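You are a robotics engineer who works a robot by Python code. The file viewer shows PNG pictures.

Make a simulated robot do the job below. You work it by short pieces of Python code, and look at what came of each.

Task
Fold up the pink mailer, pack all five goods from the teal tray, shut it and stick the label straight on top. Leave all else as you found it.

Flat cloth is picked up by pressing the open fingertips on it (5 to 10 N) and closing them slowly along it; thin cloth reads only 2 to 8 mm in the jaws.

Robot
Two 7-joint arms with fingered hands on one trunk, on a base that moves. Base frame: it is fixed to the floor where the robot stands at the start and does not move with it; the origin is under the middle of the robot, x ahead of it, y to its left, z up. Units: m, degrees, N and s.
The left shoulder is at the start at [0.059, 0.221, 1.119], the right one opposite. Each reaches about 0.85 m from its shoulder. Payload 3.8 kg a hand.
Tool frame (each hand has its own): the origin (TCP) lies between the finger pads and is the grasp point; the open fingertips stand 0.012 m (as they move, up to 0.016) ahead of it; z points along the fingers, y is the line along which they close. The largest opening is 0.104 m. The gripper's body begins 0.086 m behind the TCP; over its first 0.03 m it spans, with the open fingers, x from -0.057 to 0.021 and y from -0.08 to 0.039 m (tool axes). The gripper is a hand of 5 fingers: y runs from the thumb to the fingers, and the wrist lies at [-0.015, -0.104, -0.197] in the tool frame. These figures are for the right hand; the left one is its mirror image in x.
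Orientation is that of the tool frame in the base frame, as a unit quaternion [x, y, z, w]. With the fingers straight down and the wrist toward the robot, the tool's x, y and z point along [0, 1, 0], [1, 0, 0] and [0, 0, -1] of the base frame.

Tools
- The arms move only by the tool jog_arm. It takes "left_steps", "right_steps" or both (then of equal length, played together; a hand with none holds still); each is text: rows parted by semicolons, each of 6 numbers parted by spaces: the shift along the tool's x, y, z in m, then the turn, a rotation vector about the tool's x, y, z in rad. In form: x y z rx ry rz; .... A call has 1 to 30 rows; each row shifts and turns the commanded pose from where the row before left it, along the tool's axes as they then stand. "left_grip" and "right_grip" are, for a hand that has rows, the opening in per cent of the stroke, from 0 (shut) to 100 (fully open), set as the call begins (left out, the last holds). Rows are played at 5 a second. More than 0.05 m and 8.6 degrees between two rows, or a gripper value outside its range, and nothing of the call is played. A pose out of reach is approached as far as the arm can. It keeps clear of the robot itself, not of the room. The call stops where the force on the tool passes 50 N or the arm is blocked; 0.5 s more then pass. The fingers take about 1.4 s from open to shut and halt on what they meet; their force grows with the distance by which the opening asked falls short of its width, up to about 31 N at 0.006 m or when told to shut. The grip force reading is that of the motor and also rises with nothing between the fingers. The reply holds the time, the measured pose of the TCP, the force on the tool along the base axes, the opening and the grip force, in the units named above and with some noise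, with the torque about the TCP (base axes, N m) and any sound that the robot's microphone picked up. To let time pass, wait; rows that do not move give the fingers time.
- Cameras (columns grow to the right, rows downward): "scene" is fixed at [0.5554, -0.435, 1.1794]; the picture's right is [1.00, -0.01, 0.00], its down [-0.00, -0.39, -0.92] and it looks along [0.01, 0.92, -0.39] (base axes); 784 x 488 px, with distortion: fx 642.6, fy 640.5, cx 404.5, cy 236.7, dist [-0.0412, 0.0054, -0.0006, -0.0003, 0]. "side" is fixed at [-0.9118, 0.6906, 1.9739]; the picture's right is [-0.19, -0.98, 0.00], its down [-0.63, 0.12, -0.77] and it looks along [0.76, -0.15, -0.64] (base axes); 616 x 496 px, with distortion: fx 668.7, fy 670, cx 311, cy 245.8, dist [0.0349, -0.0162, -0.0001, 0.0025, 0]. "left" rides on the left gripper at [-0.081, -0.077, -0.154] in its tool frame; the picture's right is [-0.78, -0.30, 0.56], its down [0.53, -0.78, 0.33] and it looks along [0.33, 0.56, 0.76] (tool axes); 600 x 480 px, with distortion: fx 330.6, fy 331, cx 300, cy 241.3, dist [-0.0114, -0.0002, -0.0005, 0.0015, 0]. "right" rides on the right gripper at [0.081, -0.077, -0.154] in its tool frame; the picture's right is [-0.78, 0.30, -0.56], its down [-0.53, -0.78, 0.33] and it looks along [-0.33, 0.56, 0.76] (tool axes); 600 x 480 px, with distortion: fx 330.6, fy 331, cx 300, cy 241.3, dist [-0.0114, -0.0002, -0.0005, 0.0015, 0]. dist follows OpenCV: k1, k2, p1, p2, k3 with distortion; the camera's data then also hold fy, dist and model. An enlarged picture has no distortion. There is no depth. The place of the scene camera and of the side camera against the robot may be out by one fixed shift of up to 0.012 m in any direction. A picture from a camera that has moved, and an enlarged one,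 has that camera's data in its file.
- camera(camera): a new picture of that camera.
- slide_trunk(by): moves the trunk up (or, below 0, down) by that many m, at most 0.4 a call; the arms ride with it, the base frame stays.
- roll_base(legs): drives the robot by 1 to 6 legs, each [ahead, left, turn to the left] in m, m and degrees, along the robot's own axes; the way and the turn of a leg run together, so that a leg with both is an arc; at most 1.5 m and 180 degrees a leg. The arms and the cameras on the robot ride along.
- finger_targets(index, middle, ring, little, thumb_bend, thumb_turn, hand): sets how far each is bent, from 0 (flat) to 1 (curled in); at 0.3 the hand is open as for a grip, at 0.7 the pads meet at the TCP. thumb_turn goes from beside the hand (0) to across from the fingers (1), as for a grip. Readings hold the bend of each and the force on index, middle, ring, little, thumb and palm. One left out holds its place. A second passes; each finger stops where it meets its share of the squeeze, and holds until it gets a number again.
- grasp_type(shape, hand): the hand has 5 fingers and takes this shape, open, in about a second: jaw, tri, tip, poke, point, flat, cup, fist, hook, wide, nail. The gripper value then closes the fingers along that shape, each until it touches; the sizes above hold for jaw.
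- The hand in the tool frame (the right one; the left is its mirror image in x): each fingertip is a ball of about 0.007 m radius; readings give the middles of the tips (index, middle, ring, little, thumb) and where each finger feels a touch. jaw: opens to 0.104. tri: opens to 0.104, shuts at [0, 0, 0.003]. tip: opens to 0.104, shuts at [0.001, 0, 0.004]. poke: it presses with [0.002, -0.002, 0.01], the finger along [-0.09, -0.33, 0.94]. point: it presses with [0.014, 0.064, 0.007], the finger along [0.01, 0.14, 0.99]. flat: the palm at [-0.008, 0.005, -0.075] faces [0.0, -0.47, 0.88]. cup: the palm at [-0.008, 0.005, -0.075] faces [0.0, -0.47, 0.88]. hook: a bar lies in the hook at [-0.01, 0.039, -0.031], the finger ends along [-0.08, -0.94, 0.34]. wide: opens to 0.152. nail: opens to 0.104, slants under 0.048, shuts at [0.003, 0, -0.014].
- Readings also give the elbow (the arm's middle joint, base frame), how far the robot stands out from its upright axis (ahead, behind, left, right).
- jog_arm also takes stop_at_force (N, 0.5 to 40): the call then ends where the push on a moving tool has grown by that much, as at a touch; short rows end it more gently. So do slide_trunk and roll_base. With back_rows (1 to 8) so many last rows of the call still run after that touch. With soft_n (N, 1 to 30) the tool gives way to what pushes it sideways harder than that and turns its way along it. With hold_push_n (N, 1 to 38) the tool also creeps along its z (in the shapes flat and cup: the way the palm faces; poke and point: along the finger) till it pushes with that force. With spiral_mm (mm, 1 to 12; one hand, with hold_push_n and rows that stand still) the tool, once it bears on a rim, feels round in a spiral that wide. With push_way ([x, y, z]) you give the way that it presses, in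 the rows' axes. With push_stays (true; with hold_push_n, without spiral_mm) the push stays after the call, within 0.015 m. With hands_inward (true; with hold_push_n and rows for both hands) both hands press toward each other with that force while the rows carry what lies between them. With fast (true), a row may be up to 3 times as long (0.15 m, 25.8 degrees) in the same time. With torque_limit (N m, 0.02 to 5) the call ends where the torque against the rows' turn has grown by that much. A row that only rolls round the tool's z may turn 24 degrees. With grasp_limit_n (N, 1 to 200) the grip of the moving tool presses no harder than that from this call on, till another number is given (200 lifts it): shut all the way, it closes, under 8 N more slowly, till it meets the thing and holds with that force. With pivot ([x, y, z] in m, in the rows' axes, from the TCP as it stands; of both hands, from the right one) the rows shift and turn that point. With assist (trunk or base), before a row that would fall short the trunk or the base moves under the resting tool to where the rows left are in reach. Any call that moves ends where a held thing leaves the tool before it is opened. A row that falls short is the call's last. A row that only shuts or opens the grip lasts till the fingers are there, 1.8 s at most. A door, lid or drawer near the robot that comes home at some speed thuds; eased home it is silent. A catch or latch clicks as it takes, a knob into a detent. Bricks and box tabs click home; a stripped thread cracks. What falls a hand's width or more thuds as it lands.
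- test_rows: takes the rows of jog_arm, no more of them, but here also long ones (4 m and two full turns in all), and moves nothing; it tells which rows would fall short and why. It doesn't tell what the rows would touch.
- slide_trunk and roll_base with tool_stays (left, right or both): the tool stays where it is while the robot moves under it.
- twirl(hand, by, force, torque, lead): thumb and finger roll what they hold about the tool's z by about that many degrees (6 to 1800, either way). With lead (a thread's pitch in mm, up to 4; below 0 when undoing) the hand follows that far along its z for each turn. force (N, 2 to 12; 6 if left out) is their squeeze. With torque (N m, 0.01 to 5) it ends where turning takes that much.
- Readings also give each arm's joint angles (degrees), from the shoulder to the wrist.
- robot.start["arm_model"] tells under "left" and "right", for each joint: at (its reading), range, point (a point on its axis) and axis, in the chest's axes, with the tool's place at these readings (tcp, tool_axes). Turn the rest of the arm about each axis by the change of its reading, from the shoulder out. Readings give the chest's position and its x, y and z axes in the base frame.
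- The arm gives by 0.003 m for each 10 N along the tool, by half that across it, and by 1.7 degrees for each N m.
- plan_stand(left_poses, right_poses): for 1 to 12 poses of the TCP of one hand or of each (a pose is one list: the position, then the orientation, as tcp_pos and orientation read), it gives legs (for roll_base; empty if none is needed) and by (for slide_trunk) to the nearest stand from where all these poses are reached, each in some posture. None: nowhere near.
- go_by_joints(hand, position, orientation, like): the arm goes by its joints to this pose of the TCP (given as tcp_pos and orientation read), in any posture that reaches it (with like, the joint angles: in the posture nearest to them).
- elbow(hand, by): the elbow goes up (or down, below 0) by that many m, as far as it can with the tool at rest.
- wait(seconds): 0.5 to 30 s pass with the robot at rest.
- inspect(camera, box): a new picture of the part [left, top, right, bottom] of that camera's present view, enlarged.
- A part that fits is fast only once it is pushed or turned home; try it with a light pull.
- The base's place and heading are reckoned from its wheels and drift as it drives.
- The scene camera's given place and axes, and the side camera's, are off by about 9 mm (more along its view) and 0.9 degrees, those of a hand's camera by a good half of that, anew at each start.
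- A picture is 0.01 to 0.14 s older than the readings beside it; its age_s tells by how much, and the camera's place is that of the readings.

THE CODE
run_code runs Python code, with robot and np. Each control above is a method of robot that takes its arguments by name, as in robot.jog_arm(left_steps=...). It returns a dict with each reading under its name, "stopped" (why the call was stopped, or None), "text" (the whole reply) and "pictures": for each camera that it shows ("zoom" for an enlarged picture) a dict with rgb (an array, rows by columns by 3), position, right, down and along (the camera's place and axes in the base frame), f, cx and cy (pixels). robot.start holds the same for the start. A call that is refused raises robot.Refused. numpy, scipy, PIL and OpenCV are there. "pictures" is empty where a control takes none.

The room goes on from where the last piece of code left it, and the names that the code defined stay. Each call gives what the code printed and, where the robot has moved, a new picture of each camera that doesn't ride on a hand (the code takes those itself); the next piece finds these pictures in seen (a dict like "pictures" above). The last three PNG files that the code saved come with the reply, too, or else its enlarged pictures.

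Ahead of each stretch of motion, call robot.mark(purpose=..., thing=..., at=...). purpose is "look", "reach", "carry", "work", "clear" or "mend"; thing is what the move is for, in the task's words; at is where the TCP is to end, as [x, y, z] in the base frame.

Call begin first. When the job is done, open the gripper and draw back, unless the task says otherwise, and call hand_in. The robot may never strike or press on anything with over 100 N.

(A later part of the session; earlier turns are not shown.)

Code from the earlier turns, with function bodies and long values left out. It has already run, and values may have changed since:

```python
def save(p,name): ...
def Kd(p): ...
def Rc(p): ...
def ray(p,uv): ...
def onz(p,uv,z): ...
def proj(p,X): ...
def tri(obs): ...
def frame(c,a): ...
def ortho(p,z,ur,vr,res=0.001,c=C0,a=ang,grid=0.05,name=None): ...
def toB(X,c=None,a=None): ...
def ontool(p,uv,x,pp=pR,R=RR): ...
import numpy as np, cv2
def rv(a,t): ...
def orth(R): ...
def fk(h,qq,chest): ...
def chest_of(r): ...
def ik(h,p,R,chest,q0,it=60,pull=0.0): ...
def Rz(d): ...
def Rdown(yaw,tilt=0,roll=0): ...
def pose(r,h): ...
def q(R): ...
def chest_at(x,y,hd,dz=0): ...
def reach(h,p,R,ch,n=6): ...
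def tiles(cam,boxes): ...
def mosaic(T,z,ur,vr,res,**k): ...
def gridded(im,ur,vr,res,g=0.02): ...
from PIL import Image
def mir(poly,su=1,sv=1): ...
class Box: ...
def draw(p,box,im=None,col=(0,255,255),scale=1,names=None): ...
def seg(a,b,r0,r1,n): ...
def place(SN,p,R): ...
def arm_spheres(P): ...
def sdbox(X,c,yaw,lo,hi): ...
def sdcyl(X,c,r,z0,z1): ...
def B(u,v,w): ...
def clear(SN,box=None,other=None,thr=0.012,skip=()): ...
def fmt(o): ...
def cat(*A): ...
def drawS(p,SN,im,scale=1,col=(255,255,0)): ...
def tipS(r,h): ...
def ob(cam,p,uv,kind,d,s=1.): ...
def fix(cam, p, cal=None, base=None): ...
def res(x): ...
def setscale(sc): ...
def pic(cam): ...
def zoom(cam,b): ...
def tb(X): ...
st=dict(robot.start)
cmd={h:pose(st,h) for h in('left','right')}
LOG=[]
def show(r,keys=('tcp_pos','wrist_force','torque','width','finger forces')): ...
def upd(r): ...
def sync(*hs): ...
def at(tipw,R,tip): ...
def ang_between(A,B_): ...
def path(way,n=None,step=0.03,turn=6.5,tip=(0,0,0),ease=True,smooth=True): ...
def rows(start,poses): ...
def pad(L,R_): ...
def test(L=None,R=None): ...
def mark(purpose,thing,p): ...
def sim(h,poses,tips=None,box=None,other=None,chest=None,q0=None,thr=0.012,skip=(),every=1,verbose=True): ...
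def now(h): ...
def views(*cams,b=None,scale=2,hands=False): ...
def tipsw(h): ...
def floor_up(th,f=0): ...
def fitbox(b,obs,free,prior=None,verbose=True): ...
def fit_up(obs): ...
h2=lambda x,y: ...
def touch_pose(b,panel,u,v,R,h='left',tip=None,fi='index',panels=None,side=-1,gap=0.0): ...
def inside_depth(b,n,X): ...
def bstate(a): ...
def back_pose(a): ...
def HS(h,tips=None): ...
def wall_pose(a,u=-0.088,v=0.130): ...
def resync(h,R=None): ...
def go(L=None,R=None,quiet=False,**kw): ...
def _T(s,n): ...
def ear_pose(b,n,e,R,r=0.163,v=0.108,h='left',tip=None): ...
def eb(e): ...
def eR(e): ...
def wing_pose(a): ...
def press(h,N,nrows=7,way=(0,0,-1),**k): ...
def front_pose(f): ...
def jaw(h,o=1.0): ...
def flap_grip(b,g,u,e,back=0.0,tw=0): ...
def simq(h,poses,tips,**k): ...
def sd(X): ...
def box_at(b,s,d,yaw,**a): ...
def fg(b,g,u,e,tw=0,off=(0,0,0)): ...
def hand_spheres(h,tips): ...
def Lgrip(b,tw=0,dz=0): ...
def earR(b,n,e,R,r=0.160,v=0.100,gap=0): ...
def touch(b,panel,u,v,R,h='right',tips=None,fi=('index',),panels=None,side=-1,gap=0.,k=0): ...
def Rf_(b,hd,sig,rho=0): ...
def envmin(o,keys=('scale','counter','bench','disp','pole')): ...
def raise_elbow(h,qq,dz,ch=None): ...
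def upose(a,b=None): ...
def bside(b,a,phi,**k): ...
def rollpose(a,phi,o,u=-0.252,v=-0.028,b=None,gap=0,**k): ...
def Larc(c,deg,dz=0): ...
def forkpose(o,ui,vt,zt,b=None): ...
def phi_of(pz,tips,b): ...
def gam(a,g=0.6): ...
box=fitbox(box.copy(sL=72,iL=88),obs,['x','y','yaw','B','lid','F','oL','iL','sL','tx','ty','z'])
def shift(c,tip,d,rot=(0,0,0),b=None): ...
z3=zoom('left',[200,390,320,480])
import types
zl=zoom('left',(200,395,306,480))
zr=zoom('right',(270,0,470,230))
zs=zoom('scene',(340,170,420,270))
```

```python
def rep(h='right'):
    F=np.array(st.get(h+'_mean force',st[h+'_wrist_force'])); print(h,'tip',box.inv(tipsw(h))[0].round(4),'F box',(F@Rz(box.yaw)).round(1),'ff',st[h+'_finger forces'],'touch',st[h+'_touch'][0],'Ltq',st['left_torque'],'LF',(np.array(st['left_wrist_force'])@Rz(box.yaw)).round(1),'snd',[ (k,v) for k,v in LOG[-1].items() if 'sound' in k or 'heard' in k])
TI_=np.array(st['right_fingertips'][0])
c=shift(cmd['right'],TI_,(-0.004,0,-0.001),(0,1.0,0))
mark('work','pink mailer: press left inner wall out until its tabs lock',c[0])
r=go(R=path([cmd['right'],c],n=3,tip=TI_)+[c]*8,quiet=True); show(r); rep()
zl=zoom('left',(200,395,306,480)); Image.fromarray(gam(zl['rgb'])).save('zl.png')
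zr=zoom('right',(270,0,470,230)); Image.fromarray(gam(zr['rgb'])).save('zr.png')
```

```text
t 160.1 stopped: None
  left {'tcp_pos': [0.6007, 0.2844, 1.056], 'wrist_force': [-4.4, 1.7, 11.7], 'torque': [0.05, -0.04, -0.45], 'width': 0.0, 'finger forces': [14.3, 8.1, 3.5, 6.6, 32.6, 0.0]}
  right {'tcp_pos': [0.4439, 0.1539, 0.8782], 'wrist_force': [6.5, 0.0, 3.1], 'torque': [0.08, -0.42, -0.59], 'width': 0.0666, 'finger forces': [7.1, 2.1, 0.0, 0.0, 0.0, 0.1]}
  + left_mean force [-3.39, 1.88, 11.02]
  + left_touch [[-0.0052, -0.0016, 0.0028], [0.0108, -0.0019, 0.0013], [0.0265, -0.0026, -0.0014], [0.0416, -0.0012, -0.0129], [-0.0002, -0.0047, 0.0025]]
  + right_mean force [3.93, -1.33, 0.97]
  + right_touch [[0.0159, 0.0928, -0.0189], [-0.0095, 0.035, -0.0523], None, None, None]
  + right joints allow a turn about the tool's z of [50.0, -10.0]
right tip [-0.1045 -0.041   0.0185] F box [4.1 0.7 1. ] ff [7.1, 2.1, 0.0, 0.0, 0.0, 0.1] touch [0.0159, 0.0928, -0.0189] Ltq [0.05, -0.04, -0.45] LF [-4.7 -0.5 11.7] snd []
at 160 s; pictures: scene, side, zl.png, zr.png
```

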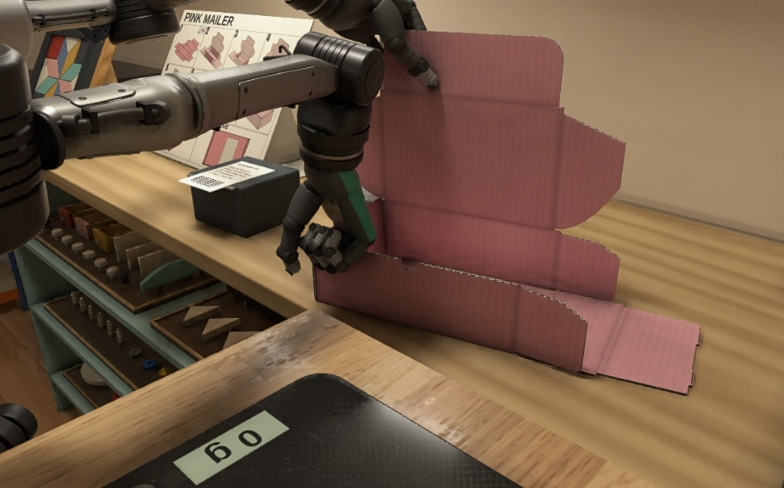

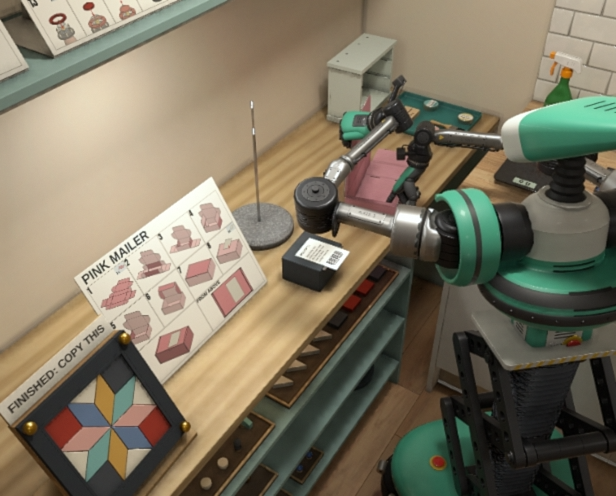

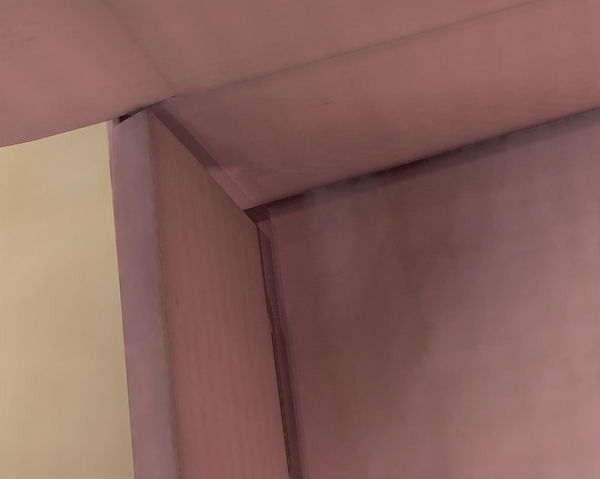

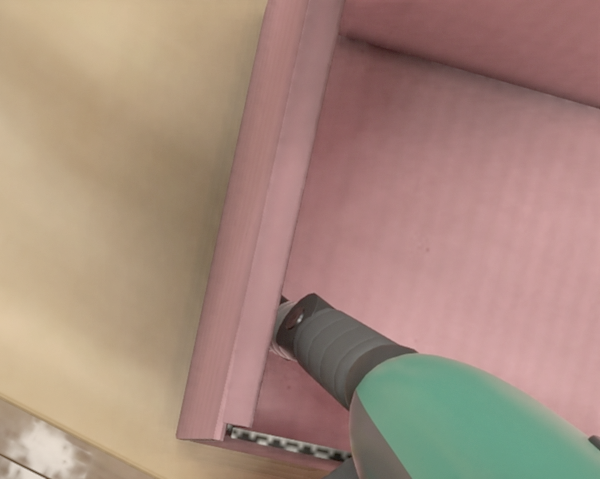

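```python
print(r['text'][-900:])
zl=zoom('left',(215,410,303,480)); 
im=zl['rgb'].astype(float); im=np.clip((im-20)*2.0,0,255).astype(np.uint8); Image.fromarray(cv2.resize(im,None,fx=2,fy=2,interpolation=cv2.INTER_CUBIC)).save('zl.png')
zs=zoom('scene',(360,180,410,255)); im=zs['rgb'].astype(float); im=np.clip((im-20)*2.0,0,255).astype(np.uint8); Image.fromarray(cv2.resize(im,None,fx=1.5,fy=1.5,interpolation=cv2.INTER_CUBIC)).save('zs.png')
z2=zoom('side',(335,140,425,215)); Image.fromarray(gam(z2['rgb'])).save('z2.png')
```

```text
.0, 3.1]
right_mean force: [3.93, -1.33, 0.97]
right_torque: [0.08, -0.42, -0.59]
right_width: 0.0666
right_grip_force: 4.4
right_shape: fingers
right_bend: [0.03, 1.0, 1.0, 1.0, 0.87, 0.94]
right_finger forces: [7.1, 2.1, 0.0, 0.0, 0.0, 0.1]
right_fingertips: [[0.0123, 0.0924, -0.0216], [-0.0089, -0.008, -0.058], [-0.0252, -0.0109, -0.0631], [-0.0357, -0.0098, -0.0673], [0.0081, 0.0136, -0.008]]
right_touch: [[0.0159, 0.0928, -0.0189], [-0.0095, 0.035, -0.0523], -, -, -]
right_joint angles: [95.4, -7.5, -89.2, 57.0, -83.3, 83.8, -154.4]
right_elbow: [0.3432, -0.1541, 1.0978]
right joints allow a turn about the tool's z of: [50.0, -10.0]
trunk travel left (down, up): [-0.202, 0.255]
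robot x, y, heading: [-0.0021, -0.002, -0.1]
stands out: [0.62, 0.383, 0.54, 0.309]
chest position: [0.0182, 0.0003, 1.1275]
chest axes: [[0.9855, 0.0, -0.1695], [0.0, 1.0, 0.0003], [0.1695, -0.0003, 0.9855]]
at 160 s; pictures: zl.png, zs.png, z2.png
```

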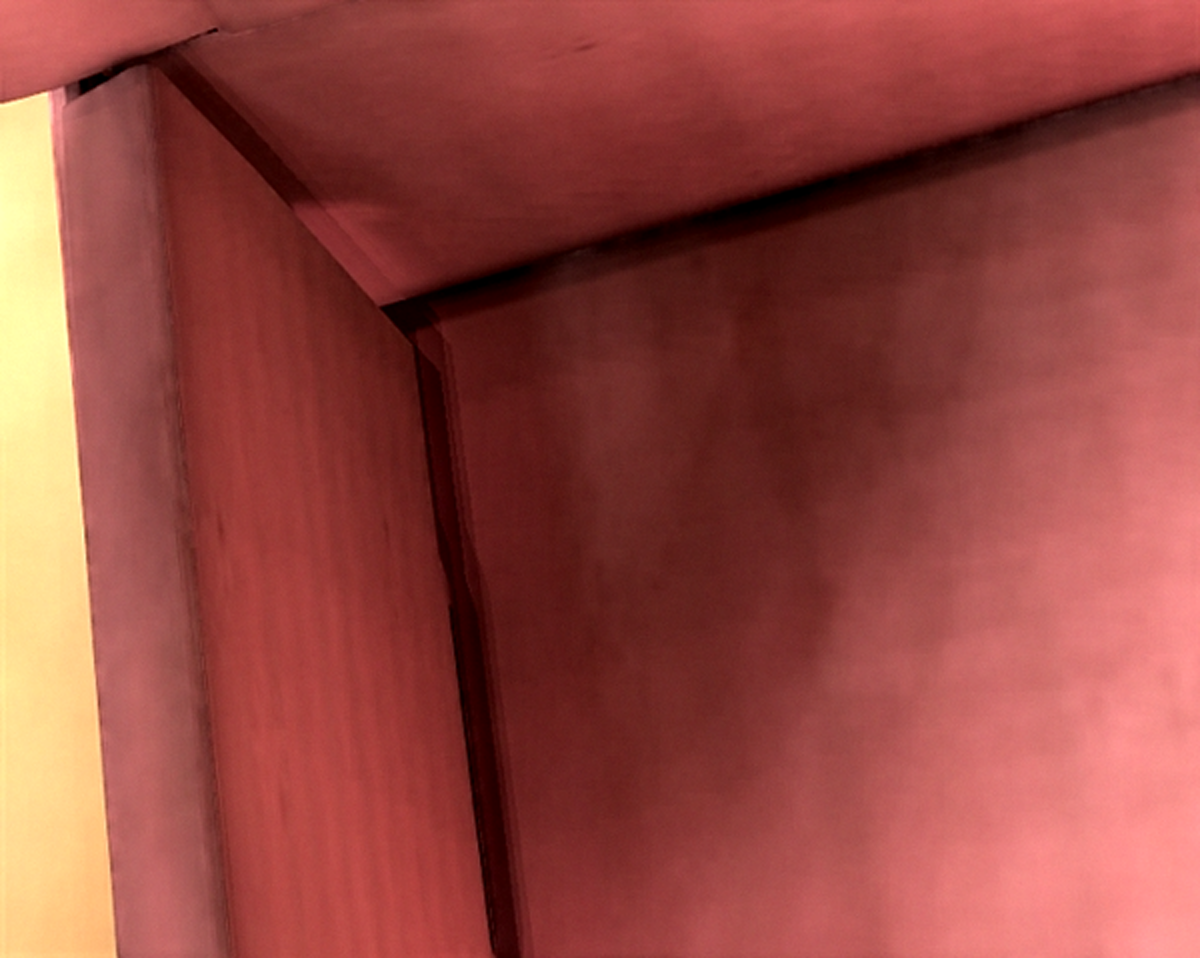

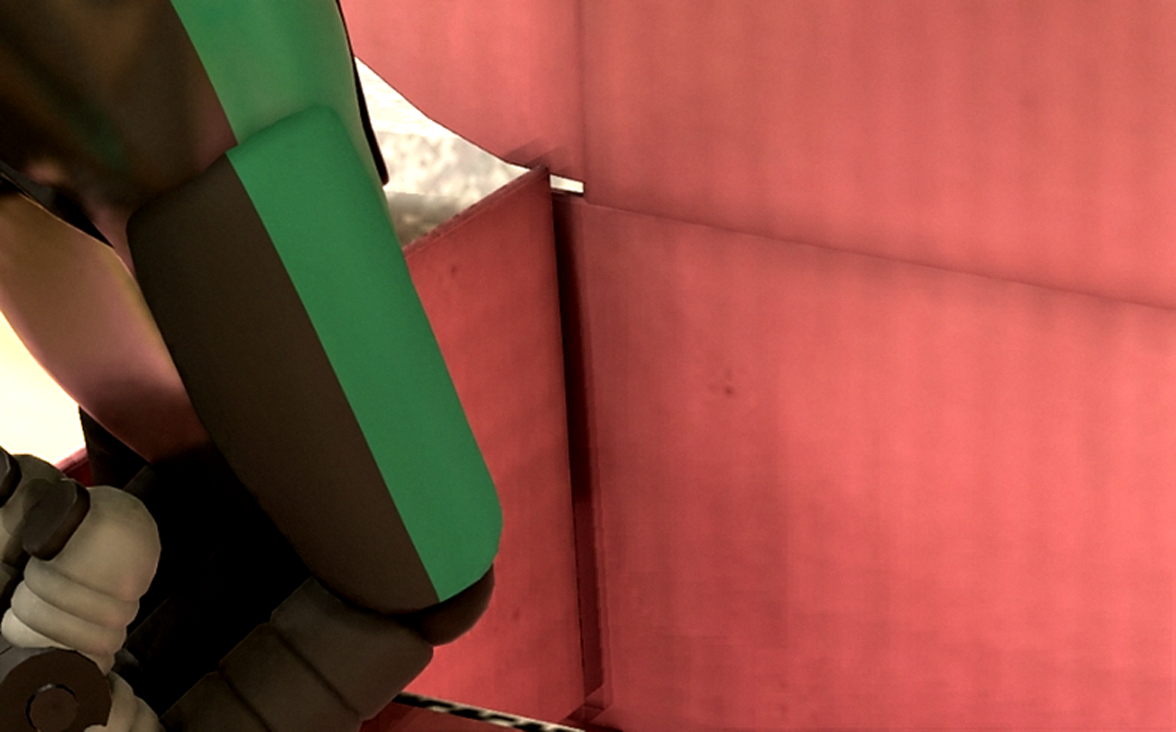

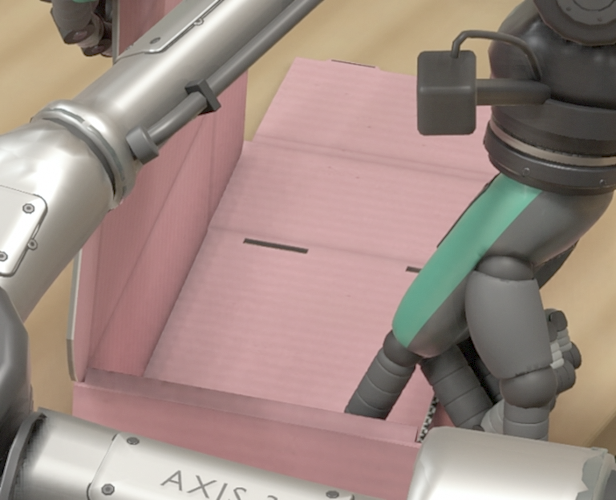

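```python
bb=box.copy(sL=55,iL=122,oL=90)
V=views('scene','left','right',b=bb,hands=True)
print(fmt(clear(now('right'),bb,now('left'),0.035)))
for h in('left','right'):
    S,N=now(h)
    for n in ['index','middle','thumb','palm','wrist','cam','fore']:
        X=box.inv(S[N==n][:,:3]); print(h,n,X[0].round(3),X[-1].round(3))
th={}
for l in LOG:
    for h in('left','right'):
        if h+'_bend' in l and l.get(h+'_finger forces',[0]*6)[4]<0.5:
            th[(h,)+tuple(l[h+'_bend'][4:])]=l[h+'_fingertips'][4]
for k in sorted(th): print(k,th[k])
```

```text
index/iL:-2 middle/F:1 index/eFL:6 index/sL:7 index/F:8 ring/F:8 index/oL:9 index/floor:12 index/bench:15 palm/F:15 little/F:19 palm/iL:19 palm/sL:19 middle/iL:19 middle/sL:22 middle/eFL:22 middle/oL:24 palm/oL:26 palm/eFL:28 index/eBL:35
left index [-0.081  0.079  0.304] [-0.037  0.062  0.233]
left middle [-0.1    0.082  0.293] [-0.051  0.062  0.224]
left thumb [-0.089  0.02   0.299] [-0.041  0.05   0.228]
left palm [-0.084  0.07   0.308] [-0.14  -0.001  0.304]
left wrist [-0.139 -0.022  0.332] [-0.167 -0.066  0.369]
left cam [-0.121 -0.039  0.366] [-0.066 -0.041  0.4  ]
left fore [-0.367  0.027  0.324] [-0.169 -0.064  0.369]
right index [-0.095 -0.064  0.1  ] [-0.102 -0.037  0.019]
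right middle [-0.074 -0.069  0.096] [-0.093 -0.109  0.101]
right thumb [-0.097 -0.109  0.139] [-0.127 -0.146  0.063]
right palm [-0.094 -0.067  0.11 ] [-0.053 -0.12   0.17 ]
right wrist [-0.064 -0.115  0.203] [-0.051 -0.119  0.266]
right cam [-0.09  -0.102  0.234] [-0.15  -0.08   0.244]
right fore [-0.043 -0.342  0.271] [-0.052 -0.119  0.266]
('left', 0.3, 0.97) [-0.0002, -0.0599, 0.0025]
('left', 0.34, 0.97) [-0.002, -0.0546, 0.0033]
('left', 0.35, 0.97) [-0.0003, -0.0584, 0.0008]
('left', 0.49, 1.0) [0.0001, -0.0345, 0.0026]
('left', 0.92, 0.7) [-0.0334, 0.0267, -0.034]
('left', 0.94, 0.79) [-0.0261, 0.0285, -0.0291]
('left', 0.95, 0.8) [-0.0253, 0.0289, -0.0288]
('left', 0.96, 0.58) [-0.0186, 0.0328, -0.026]
('left', 0.96, 0.79) [-0.0298, 0.0295, -0.0342]
('left', 0.99, 0.81) [-0.0228, 0.0305, -0.0302]
('left', 0.99, 0.87) [-0.0179, 0.031, -0.027]
('left', 1.0, 0.78) [-0.0284, 0.0321, -0.0295]
('left', 1.0, 0.79) [-0.0268, 0.0317, -0.0307]
('right', 0.23, 0.02) [0.1079, -0.036, -0.0841]
('right', 0.23, 0.03) [0.1079, -0.036, -0.0841]
('right', 0.23, 0.04) [0.1079, -0.036, -0.0841]
('right', 0.24, 0.02) [0.1079, -0.036, -0.0841]
('right', 0.24, 0.62) [0.0578, -0.0674, -0.0155]
('right', 0.38, 0.51) [0.064, -0.0119, -0.0142]
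('right', 0.43, 0.32) [0.0687, -0.0117, -0.02]
('right', 0.62, 1.0) [0.0, -0.0201, 0.0029]
('right', 0.64, 1.0) [0.0001, -0.0156, 0.0026]
('right', 0.79, 0.95) [0.0079, 0.013, -0.0125]
('right', 0.83, 0.97) [0.0055, 0.0149, -0.0097]
('right', 0.87, 0.94) [0.0081, 0.0136, -0.008]
at 160 s; pictures: v_scene.png, v_left.png, v_right.png
```

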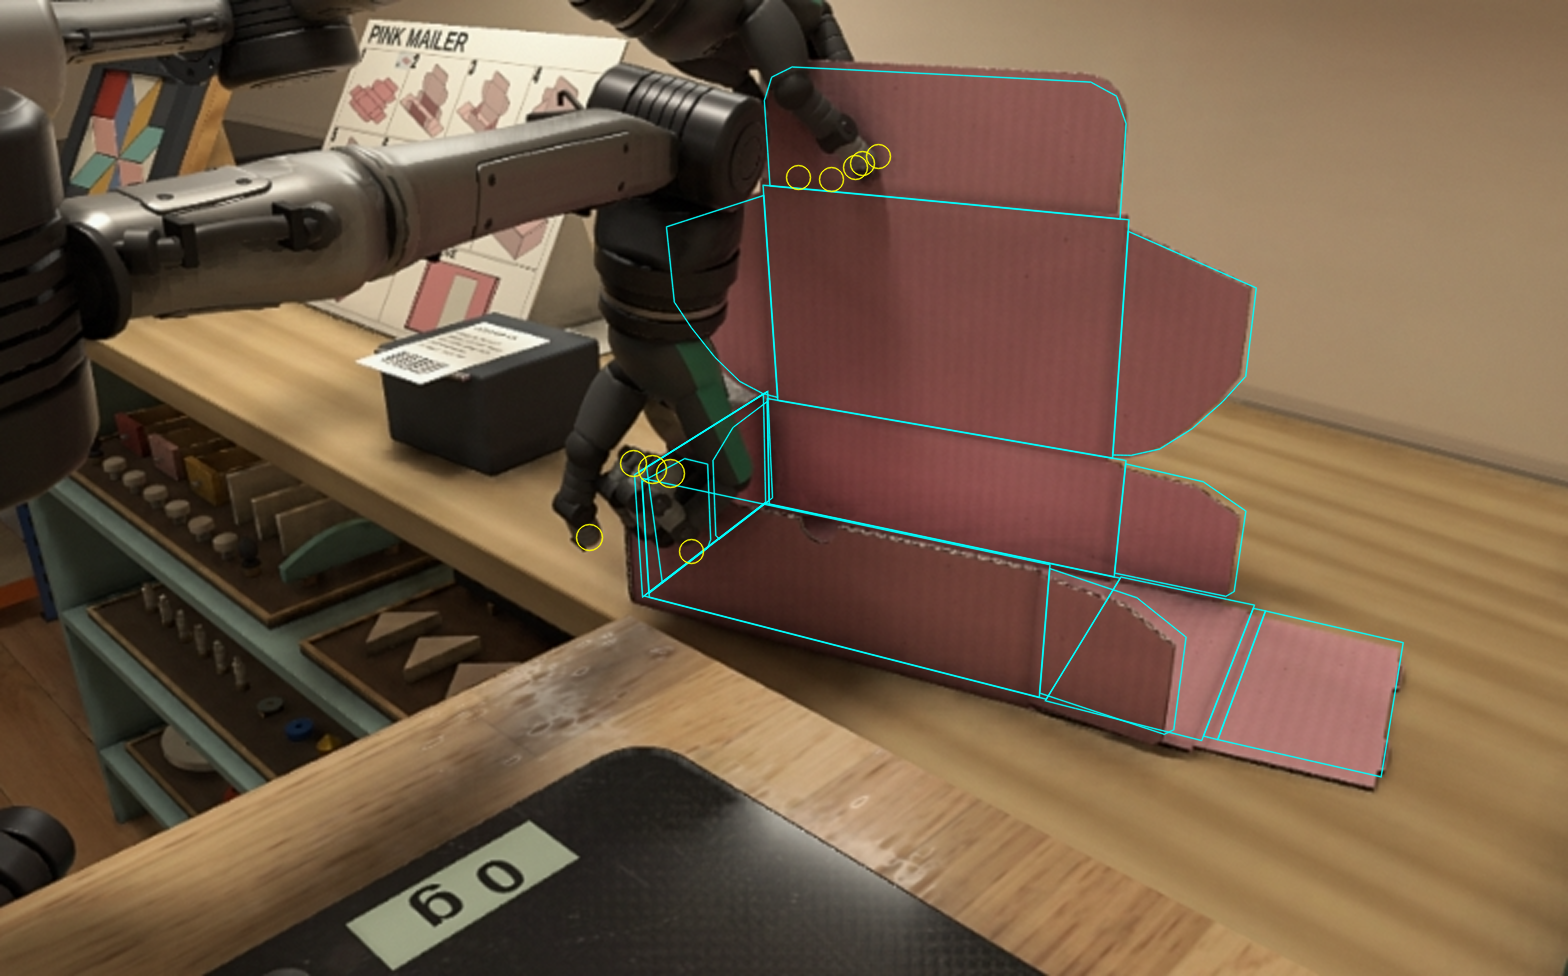

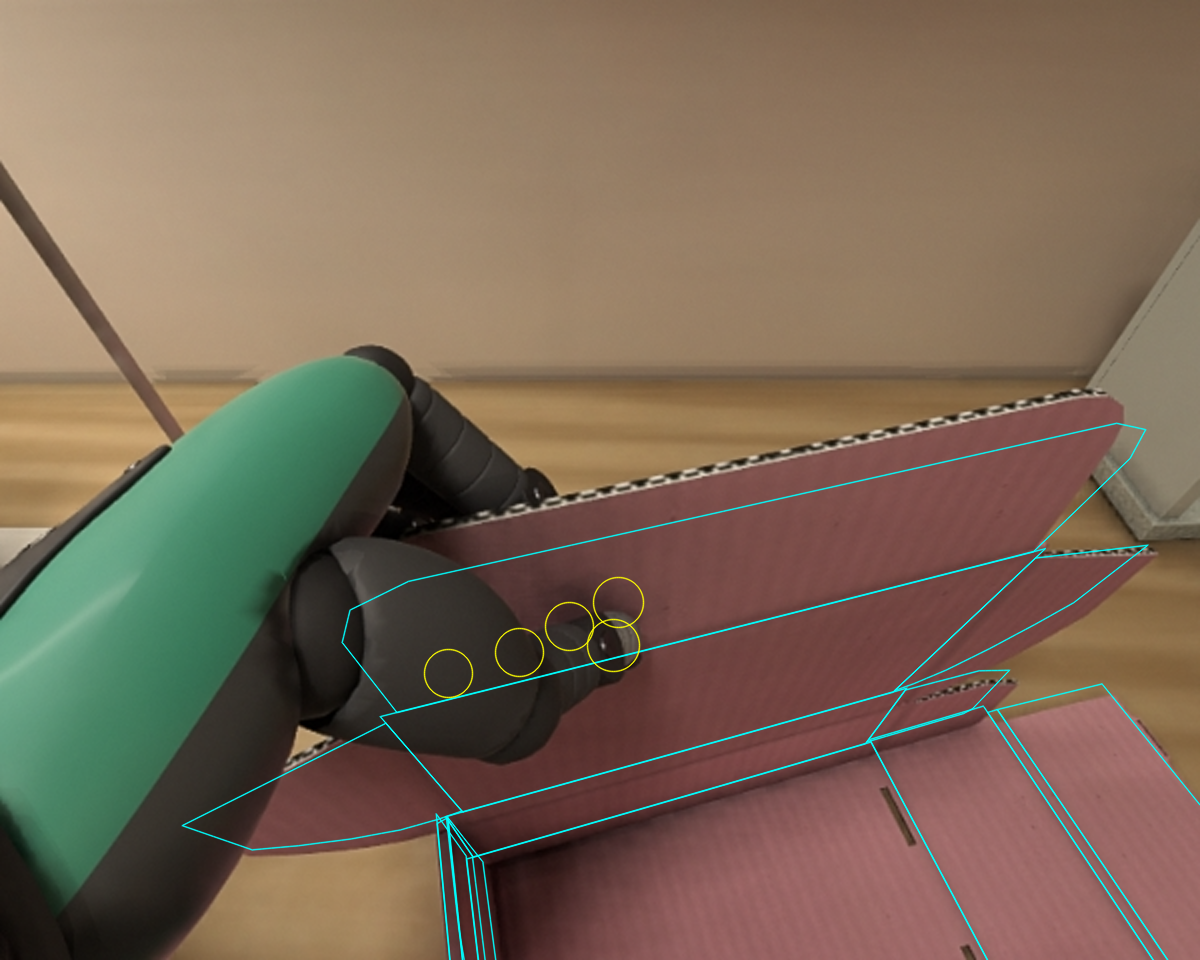

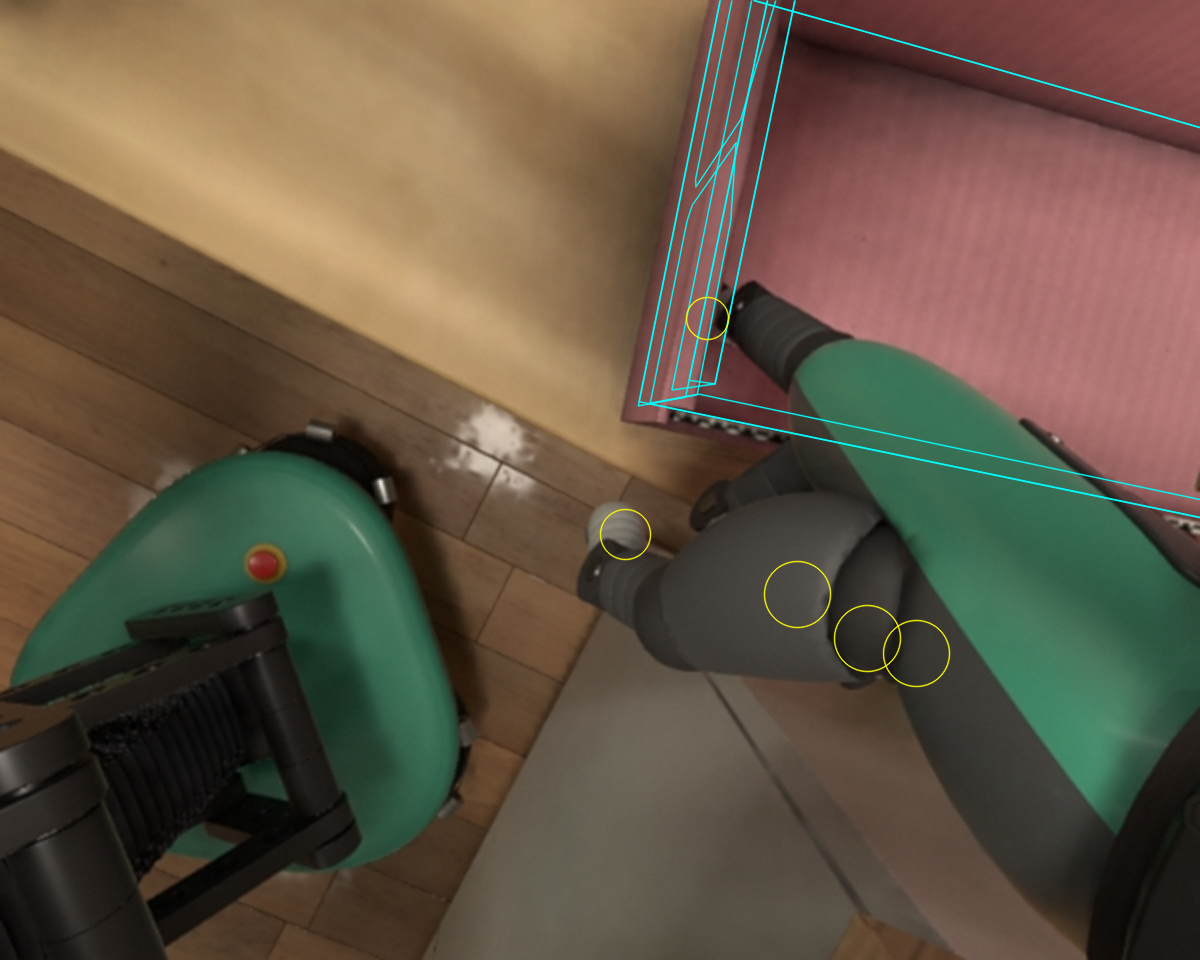

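```python
S_,L_,R_=V['scene'],V['left'],V['right']
obs=[(S_,h2(1399,648),'iR',(267.5,64)),(S_,h2(1376,782),'iR',(267.5,-64)),(L_,h2(1113,697),'iR',(267.5,64)),
(S_,h2(1172,640),'eFR',(179,-125),-1.5),(L_,h2(1017,682),'eBR',(179,125),-1.5),(S_,h2(1240,516),'eBR',(179,125)),
(S_,h2(1128,216),'lid',(105,278)),(S_,h2(1112,457),'lid',(105,142)),(S_,h2(763,187),'lid',(-105,278)),(S_,h2(780,402),'lid',(-105,142)),
(L_,h2(1043,553),'lid',(105,278)),
(R_,h2(622,420),'oL',(-190.5,-71),-3),(S_,h2(634,600),'oL',(-116,-71),-3),(S_,h2(1040,568),'F',(112.5,-142),-3)]
b2=fitbox(bb,obs,['x','y','yaw','B','lid','F','eFR','eBR','oR','oL'])
for k,p in V.items(): Image.fromarray(draw(p,b2,scale=2)).save('v_%s.png'%k)
print(b2.inv(tipsw('right')).round(4))
for uv in[(884,788),(912,843),(966,947)]: print(b2.inv(onz(L_,h2(*uv),0.8243)).round(4))
```

```text
fit [0.6066 0.2048 0.8243] -28.19 [0. 0. 0.] {'B': 82.8, 'lid': 13.6, 'wL': 5.7, 'eBL': 90.0, 'F': 95.1, 'eFL': 90.0, 'eFR': -11.5, 'wR': -2.0, 'oL': 83.1, 'sL': 55.0, 'iL': 122.0, 'eBR': 6.2, 'oR': 0.6} res mm [ 0.9 -0.4 -0.2  0.9  0.3 -0.4  1.2  1.6 -0.1  0.3  0.4 -0.3 -0.7  2.6 -0.3  0.4 -0.3 -0.9 -1.  -1.7 -0.1 -0.8  0.4 -1.9 -3.   0.2  1.5 -0.2]
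[[-0.1032 -0.0343  0.0185]
 [-0.0901 -0.103   0.1019]
 [-0.0741 -0.1091  0.1042]
 [-0.0628 -0.1103  0.1046]
 [-0.1207 -0.104   0.0537]]
[[0.1129 0.0539 0.    ]]
[[0.1127 0.0251 0.    ]]
[[ 0.1128 -0.0223  0.    ]]
at 160 s; pictures: v_scene.png, v_left.png, v_right.png
```

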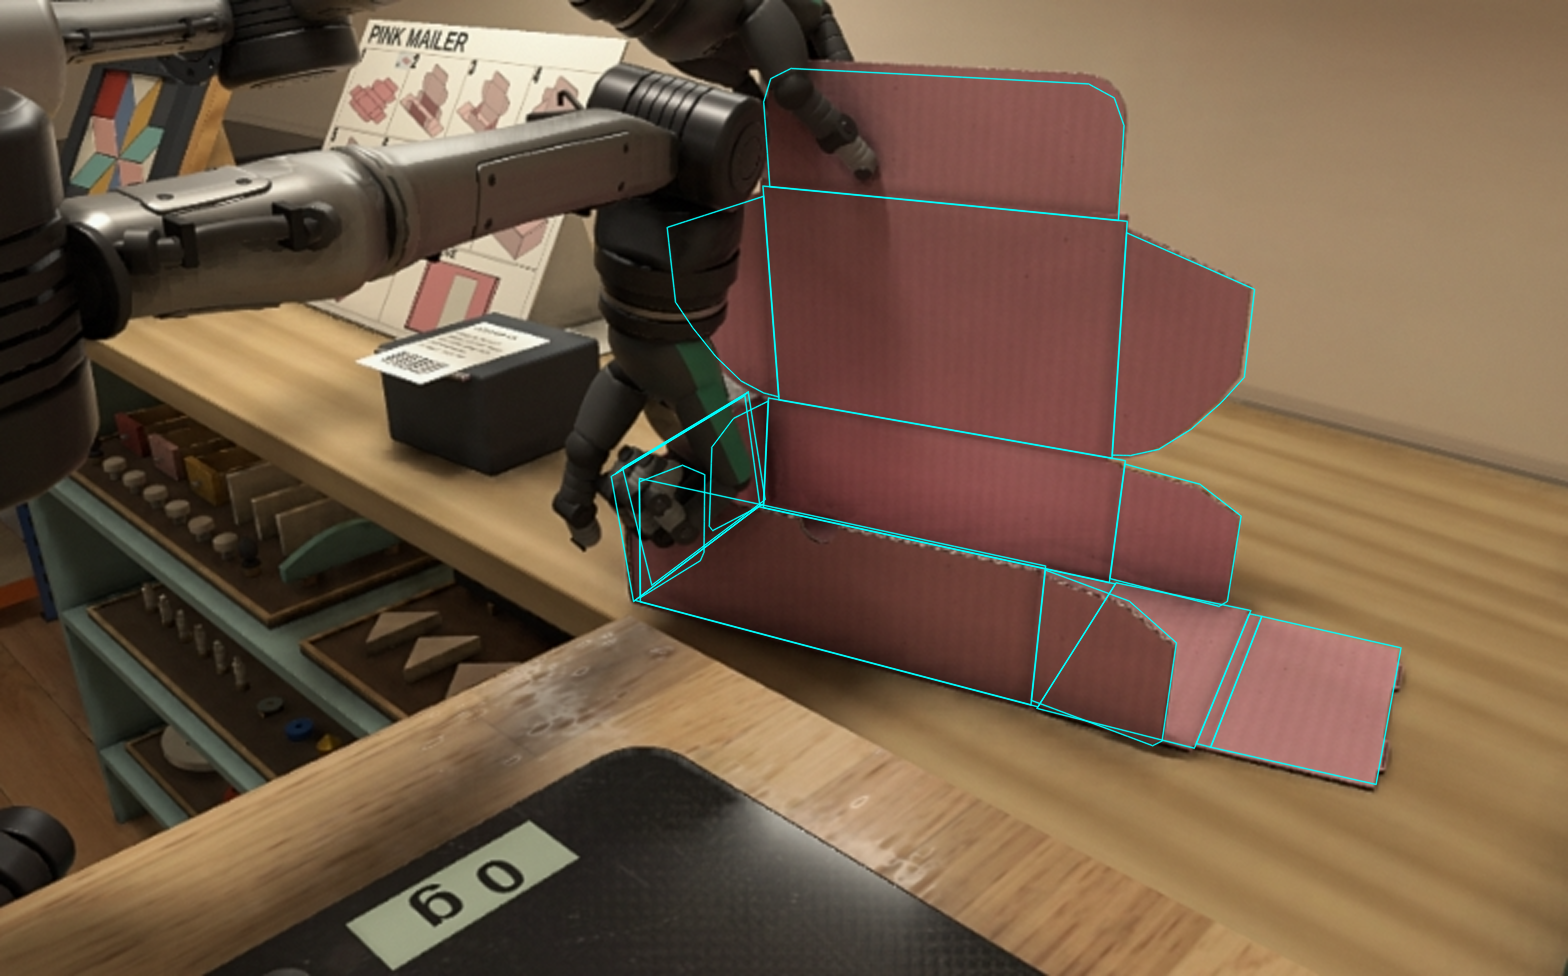

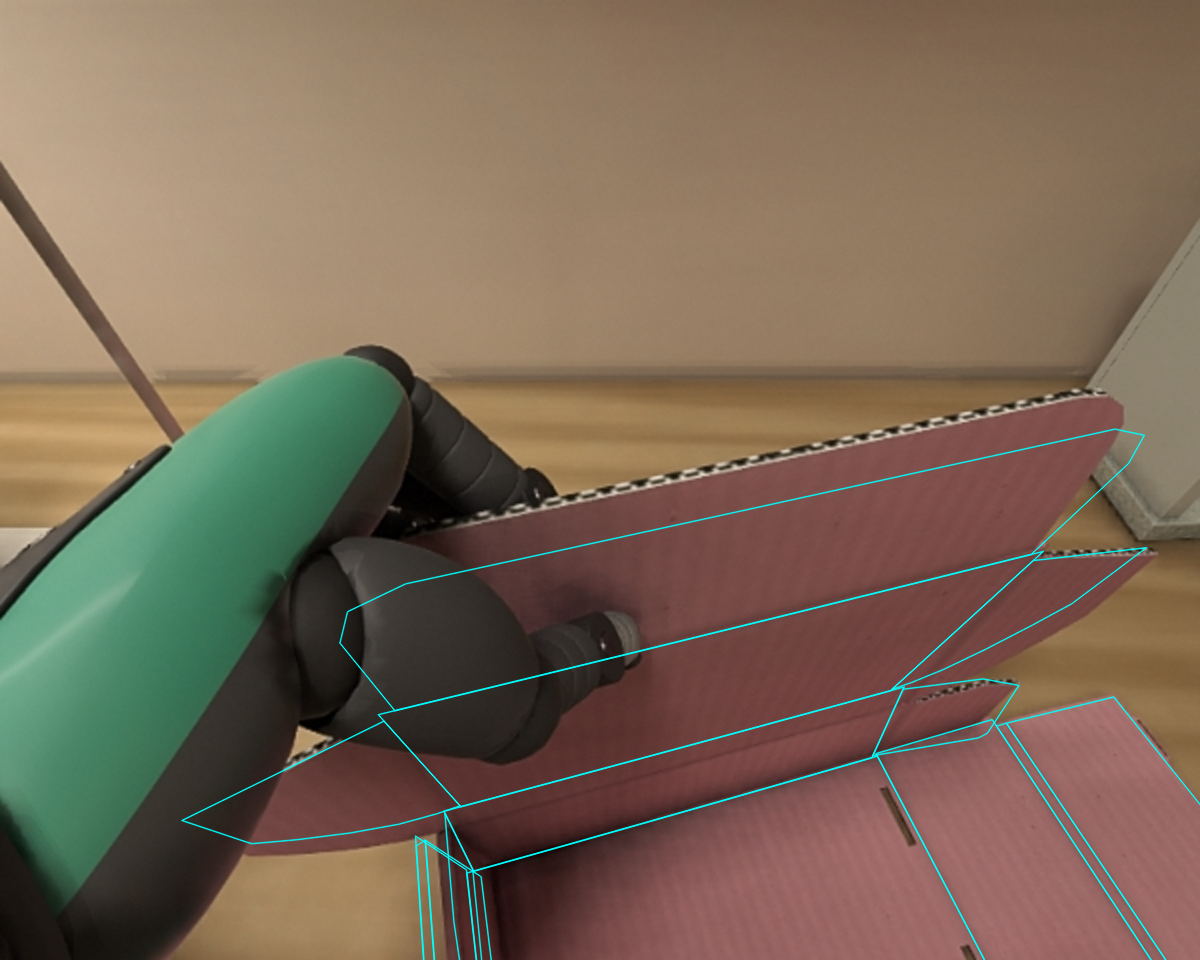

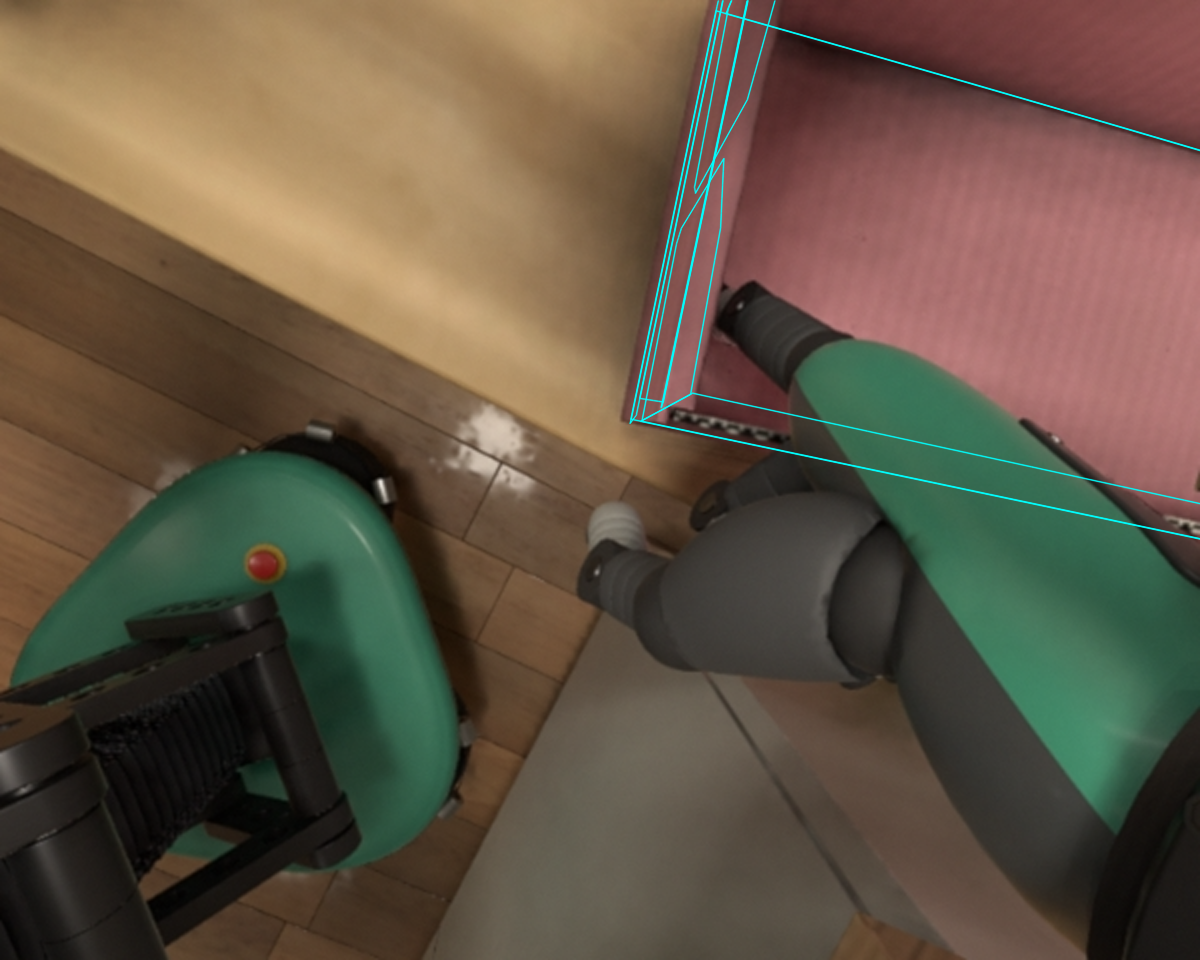

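```python
box=b2.copy(B=87,lid=9,F=92,oL=89,eBR=2,oR=0); box.c=np.array([0.6070,0.2056,0.8243])
p,R=pose(st,'right'); print(box.inv(p), (box.R.T@R).round(2))
for v in(-0.065,-0.055,-0.045,-0.03):
    for u,w in((-0.115,0.085),(-0.128,0.06),(-0.128,0.045)):
        print(v,u,w,((box.P(u,v,w)-p)@R).round(3))
for i,l in enumerate(LOG):
    if 'right_bend' in l and (i==0 or l['right_bend'][4:]!=LOG[i-1].get('right_bend',[0]*6)[4:]): print(i,l['t'],l['right_shape'],l['right_bend'],l['right_fingertips'][4],l['right_finger forces'][4])
```

```text
[[-0.1193 -0.1226  0.0539]] [[-0.9   0.2  -0.39]
 [ 0.39  0.78 -0.49]
 [ 0.21 -0.59 -0.78]]
-0.065 -0.115 0.085 [ 0.025  0.027 -0.054]
-0.065 -0.128 0.06 [ 0.032  0.04  -0.03 ]
-0.065 -0.128 0.045 [ 0.028  0.048 -0.018]
-0.055 -0.115 0.085 [ 0.029  0.035 -0.059]
-0.055 -0.128 0.06 [ 0.035  0.047 -0.034]
-0.055 -0.128 0.045 [ 0.032  0.056 -0.023]
-0.045 -0.115 0.085 [ 0.033  0.043 -0.064]
-0.045 -0.128 0.06 [ 0.039  0.055 -0.039]
-0.045 -0.128 0.045 [ 0.036  0.064 -0.028]
-0.03 -0.115 0.085 [ 0.039  0.055 -0.071]
-0.03 -0.128 0.06 [ 0.045  0.067 -0.047]
-0.03 -0.128 0.045 [ 0.042  0.076 -0.035]
0 1.3 fingers [0.16, 0.04, 0.0, 0.1, 0.24, 0.62] [0.0578, -0.0674, -0.0155] 0.1
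1 5.2 fingers [0.0, 0.0, 0.0, 0.0, 0.24, 0.02] [0.1079, -0.036, -0.0841] 0.1
2 6.8 fingers [0.0, 0.0, 0.0, 0.0, 0.23, 0.02] [0.1079, -0.036, -0.0841] 0.1
3 9.3 fingers [0.0, 0.0, 0.0, 0.0, 0.23, 0.03] [0.1079, -0.036, -0.0841] 0.1
26 65.1 fingers [0.0, 0.0, 0.0, 0.0, 0.23, 0.04] [0.1079, -0.036, -0.0841] 0.0
41 105.4 fingers [0.1, 0.34, 0.44, 0.48, 0.43, 0.32] [0.0687, -0.0117, -0.02] 0.0
42 106.9 fingers [0.1, 0.83, 0.87, 0.76, 0.38, 0.51] [0.064, -0.0119, -0.0142] 0.1
43 109.8 fingers [0.1, 1.0, 1.0, 0.93, 0.64, 1.0] [0.0001, -0.0156, 0.0026] 0.0
50 124.4 fingers [0.0, 1.0, 1.0, 1.0, 0.62, 1.0] [-0.0001, -0.0206, 0.0035] 0.0
60 143.4 fingers [0.01, 1.0, 1.0, 1.0, 0.83, 0.97] [0.0055, 0.0149, -0.0097] 0.3
61 147.7 fingers [0.02, 1.0, 1.0, 1.0, 0.79, 0.95] [0.0079, 0.013, -0.0125] 0.0
62 150.1 fingers [0.0, 1.0, 1.0, 1.0, 0.87, 0.94] [0.0081, 0.0136, -0.008] 0.1
at 160 s; pictures: none, as the robot has not moved
```

```python
mark('reach','pink mailer: top of the left wall, with the thumb',cmd['right'][0])
r=upd(robot.finger_targets(thumb_bend=0.6,thumb_turn=0.05,hand='right')); print(r['stopped'],st['right_bend'],st['right_fingertips'][4],box.inv(tipsw('right')).round(4)); rep()
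V=views('right')
```

```text
None [0.0, 1.0, 1.0, 1.0, 0.39, 0.61] [0.055, -0.0186, -0.011] [[-0.1036 -0.0329  0.0171]
 [-0.0916 -0.1047  0.1001]
 [-0.0751 -0.1107  0.1033]
 [-0.0638 -0.1118  0.1037]
 [-0.1692 -0.1114  0.0846]]
right tip [-0.1036 -0.0329  0.0171] F box [ 4.7 -0.6  2.2] ff [4.9, 0.9, 0.0, 0.0, 0.1, 0.0] touch [0.016, 0.0954, -0.022] Ltq [0.05, -0.08, -0.42] LF [-4.   0.2 10.5] snd []
at 161 s; pictures: scene, side, v_right.png
```

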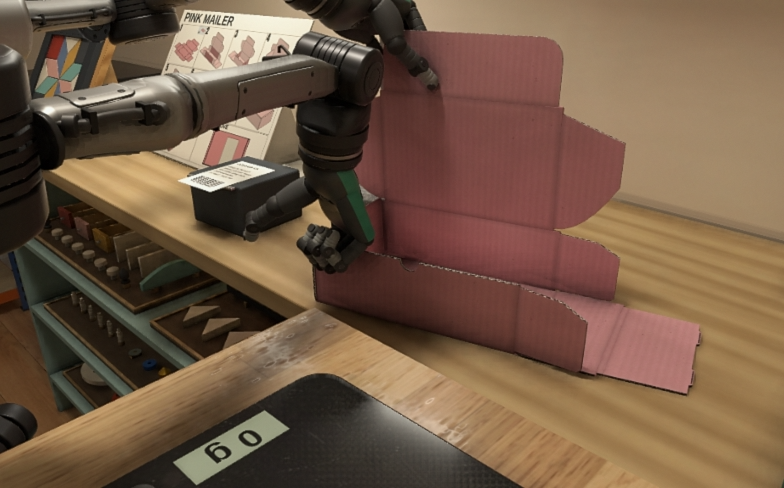

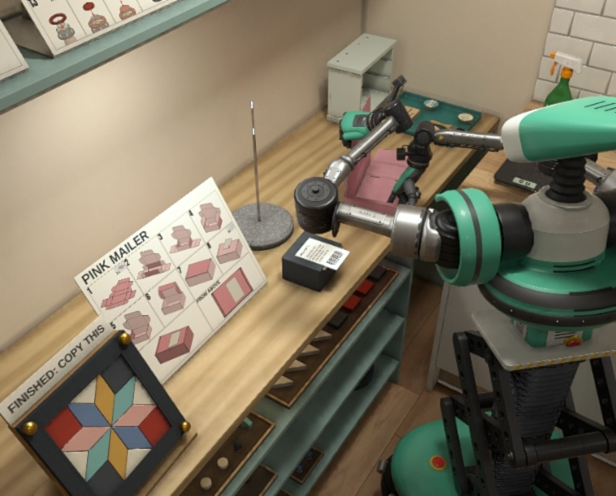

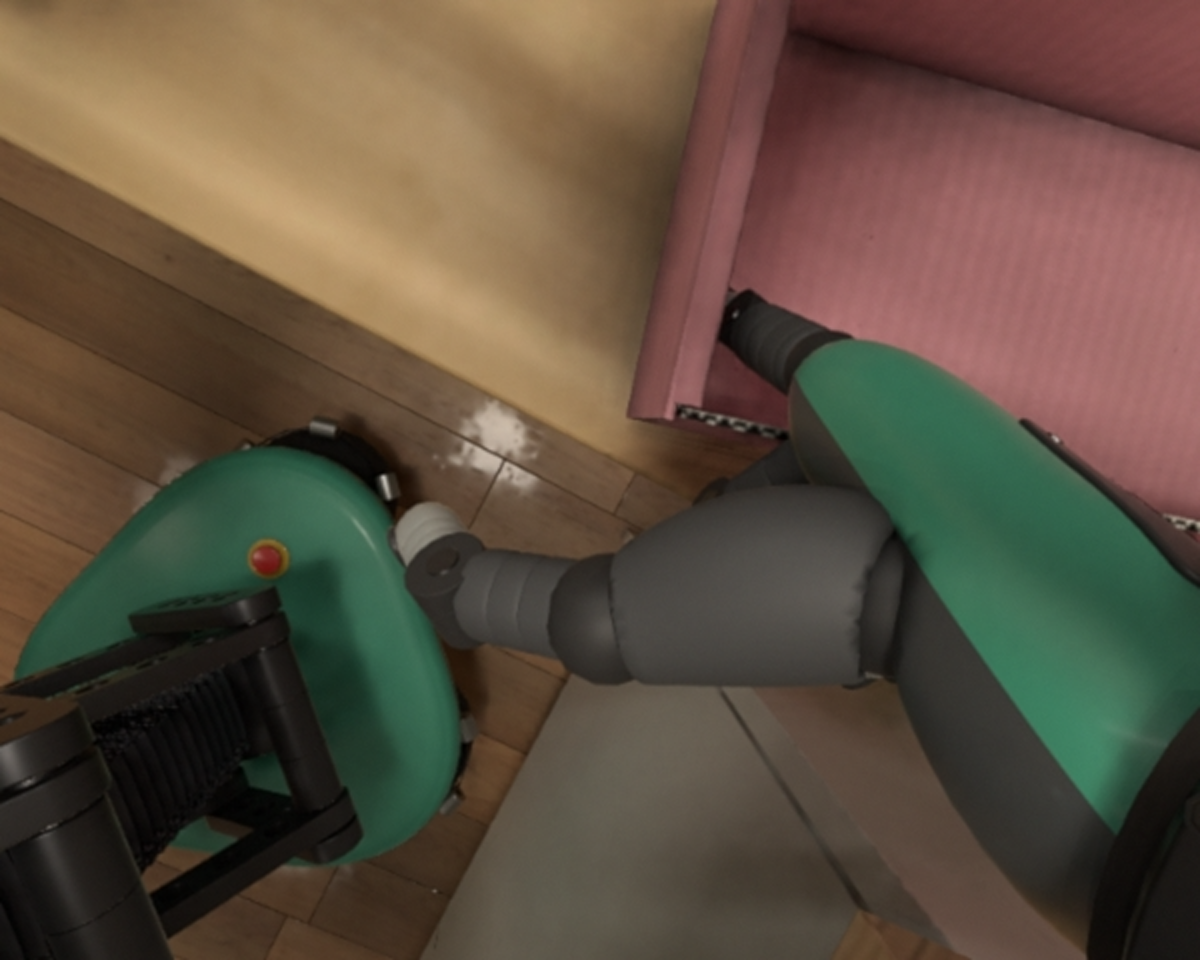

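```python
c_=robot.camera(camera='right'); print([k for k in c_.keys()]); print(c_.get('t'),c_.get('right_bend'),c_.get('right_fingertips'))
V=views('right')
```

```text
['stopped', 'text', 'taken', 'pictures']
None None None
at 161 s; pictures: v_right.png
```

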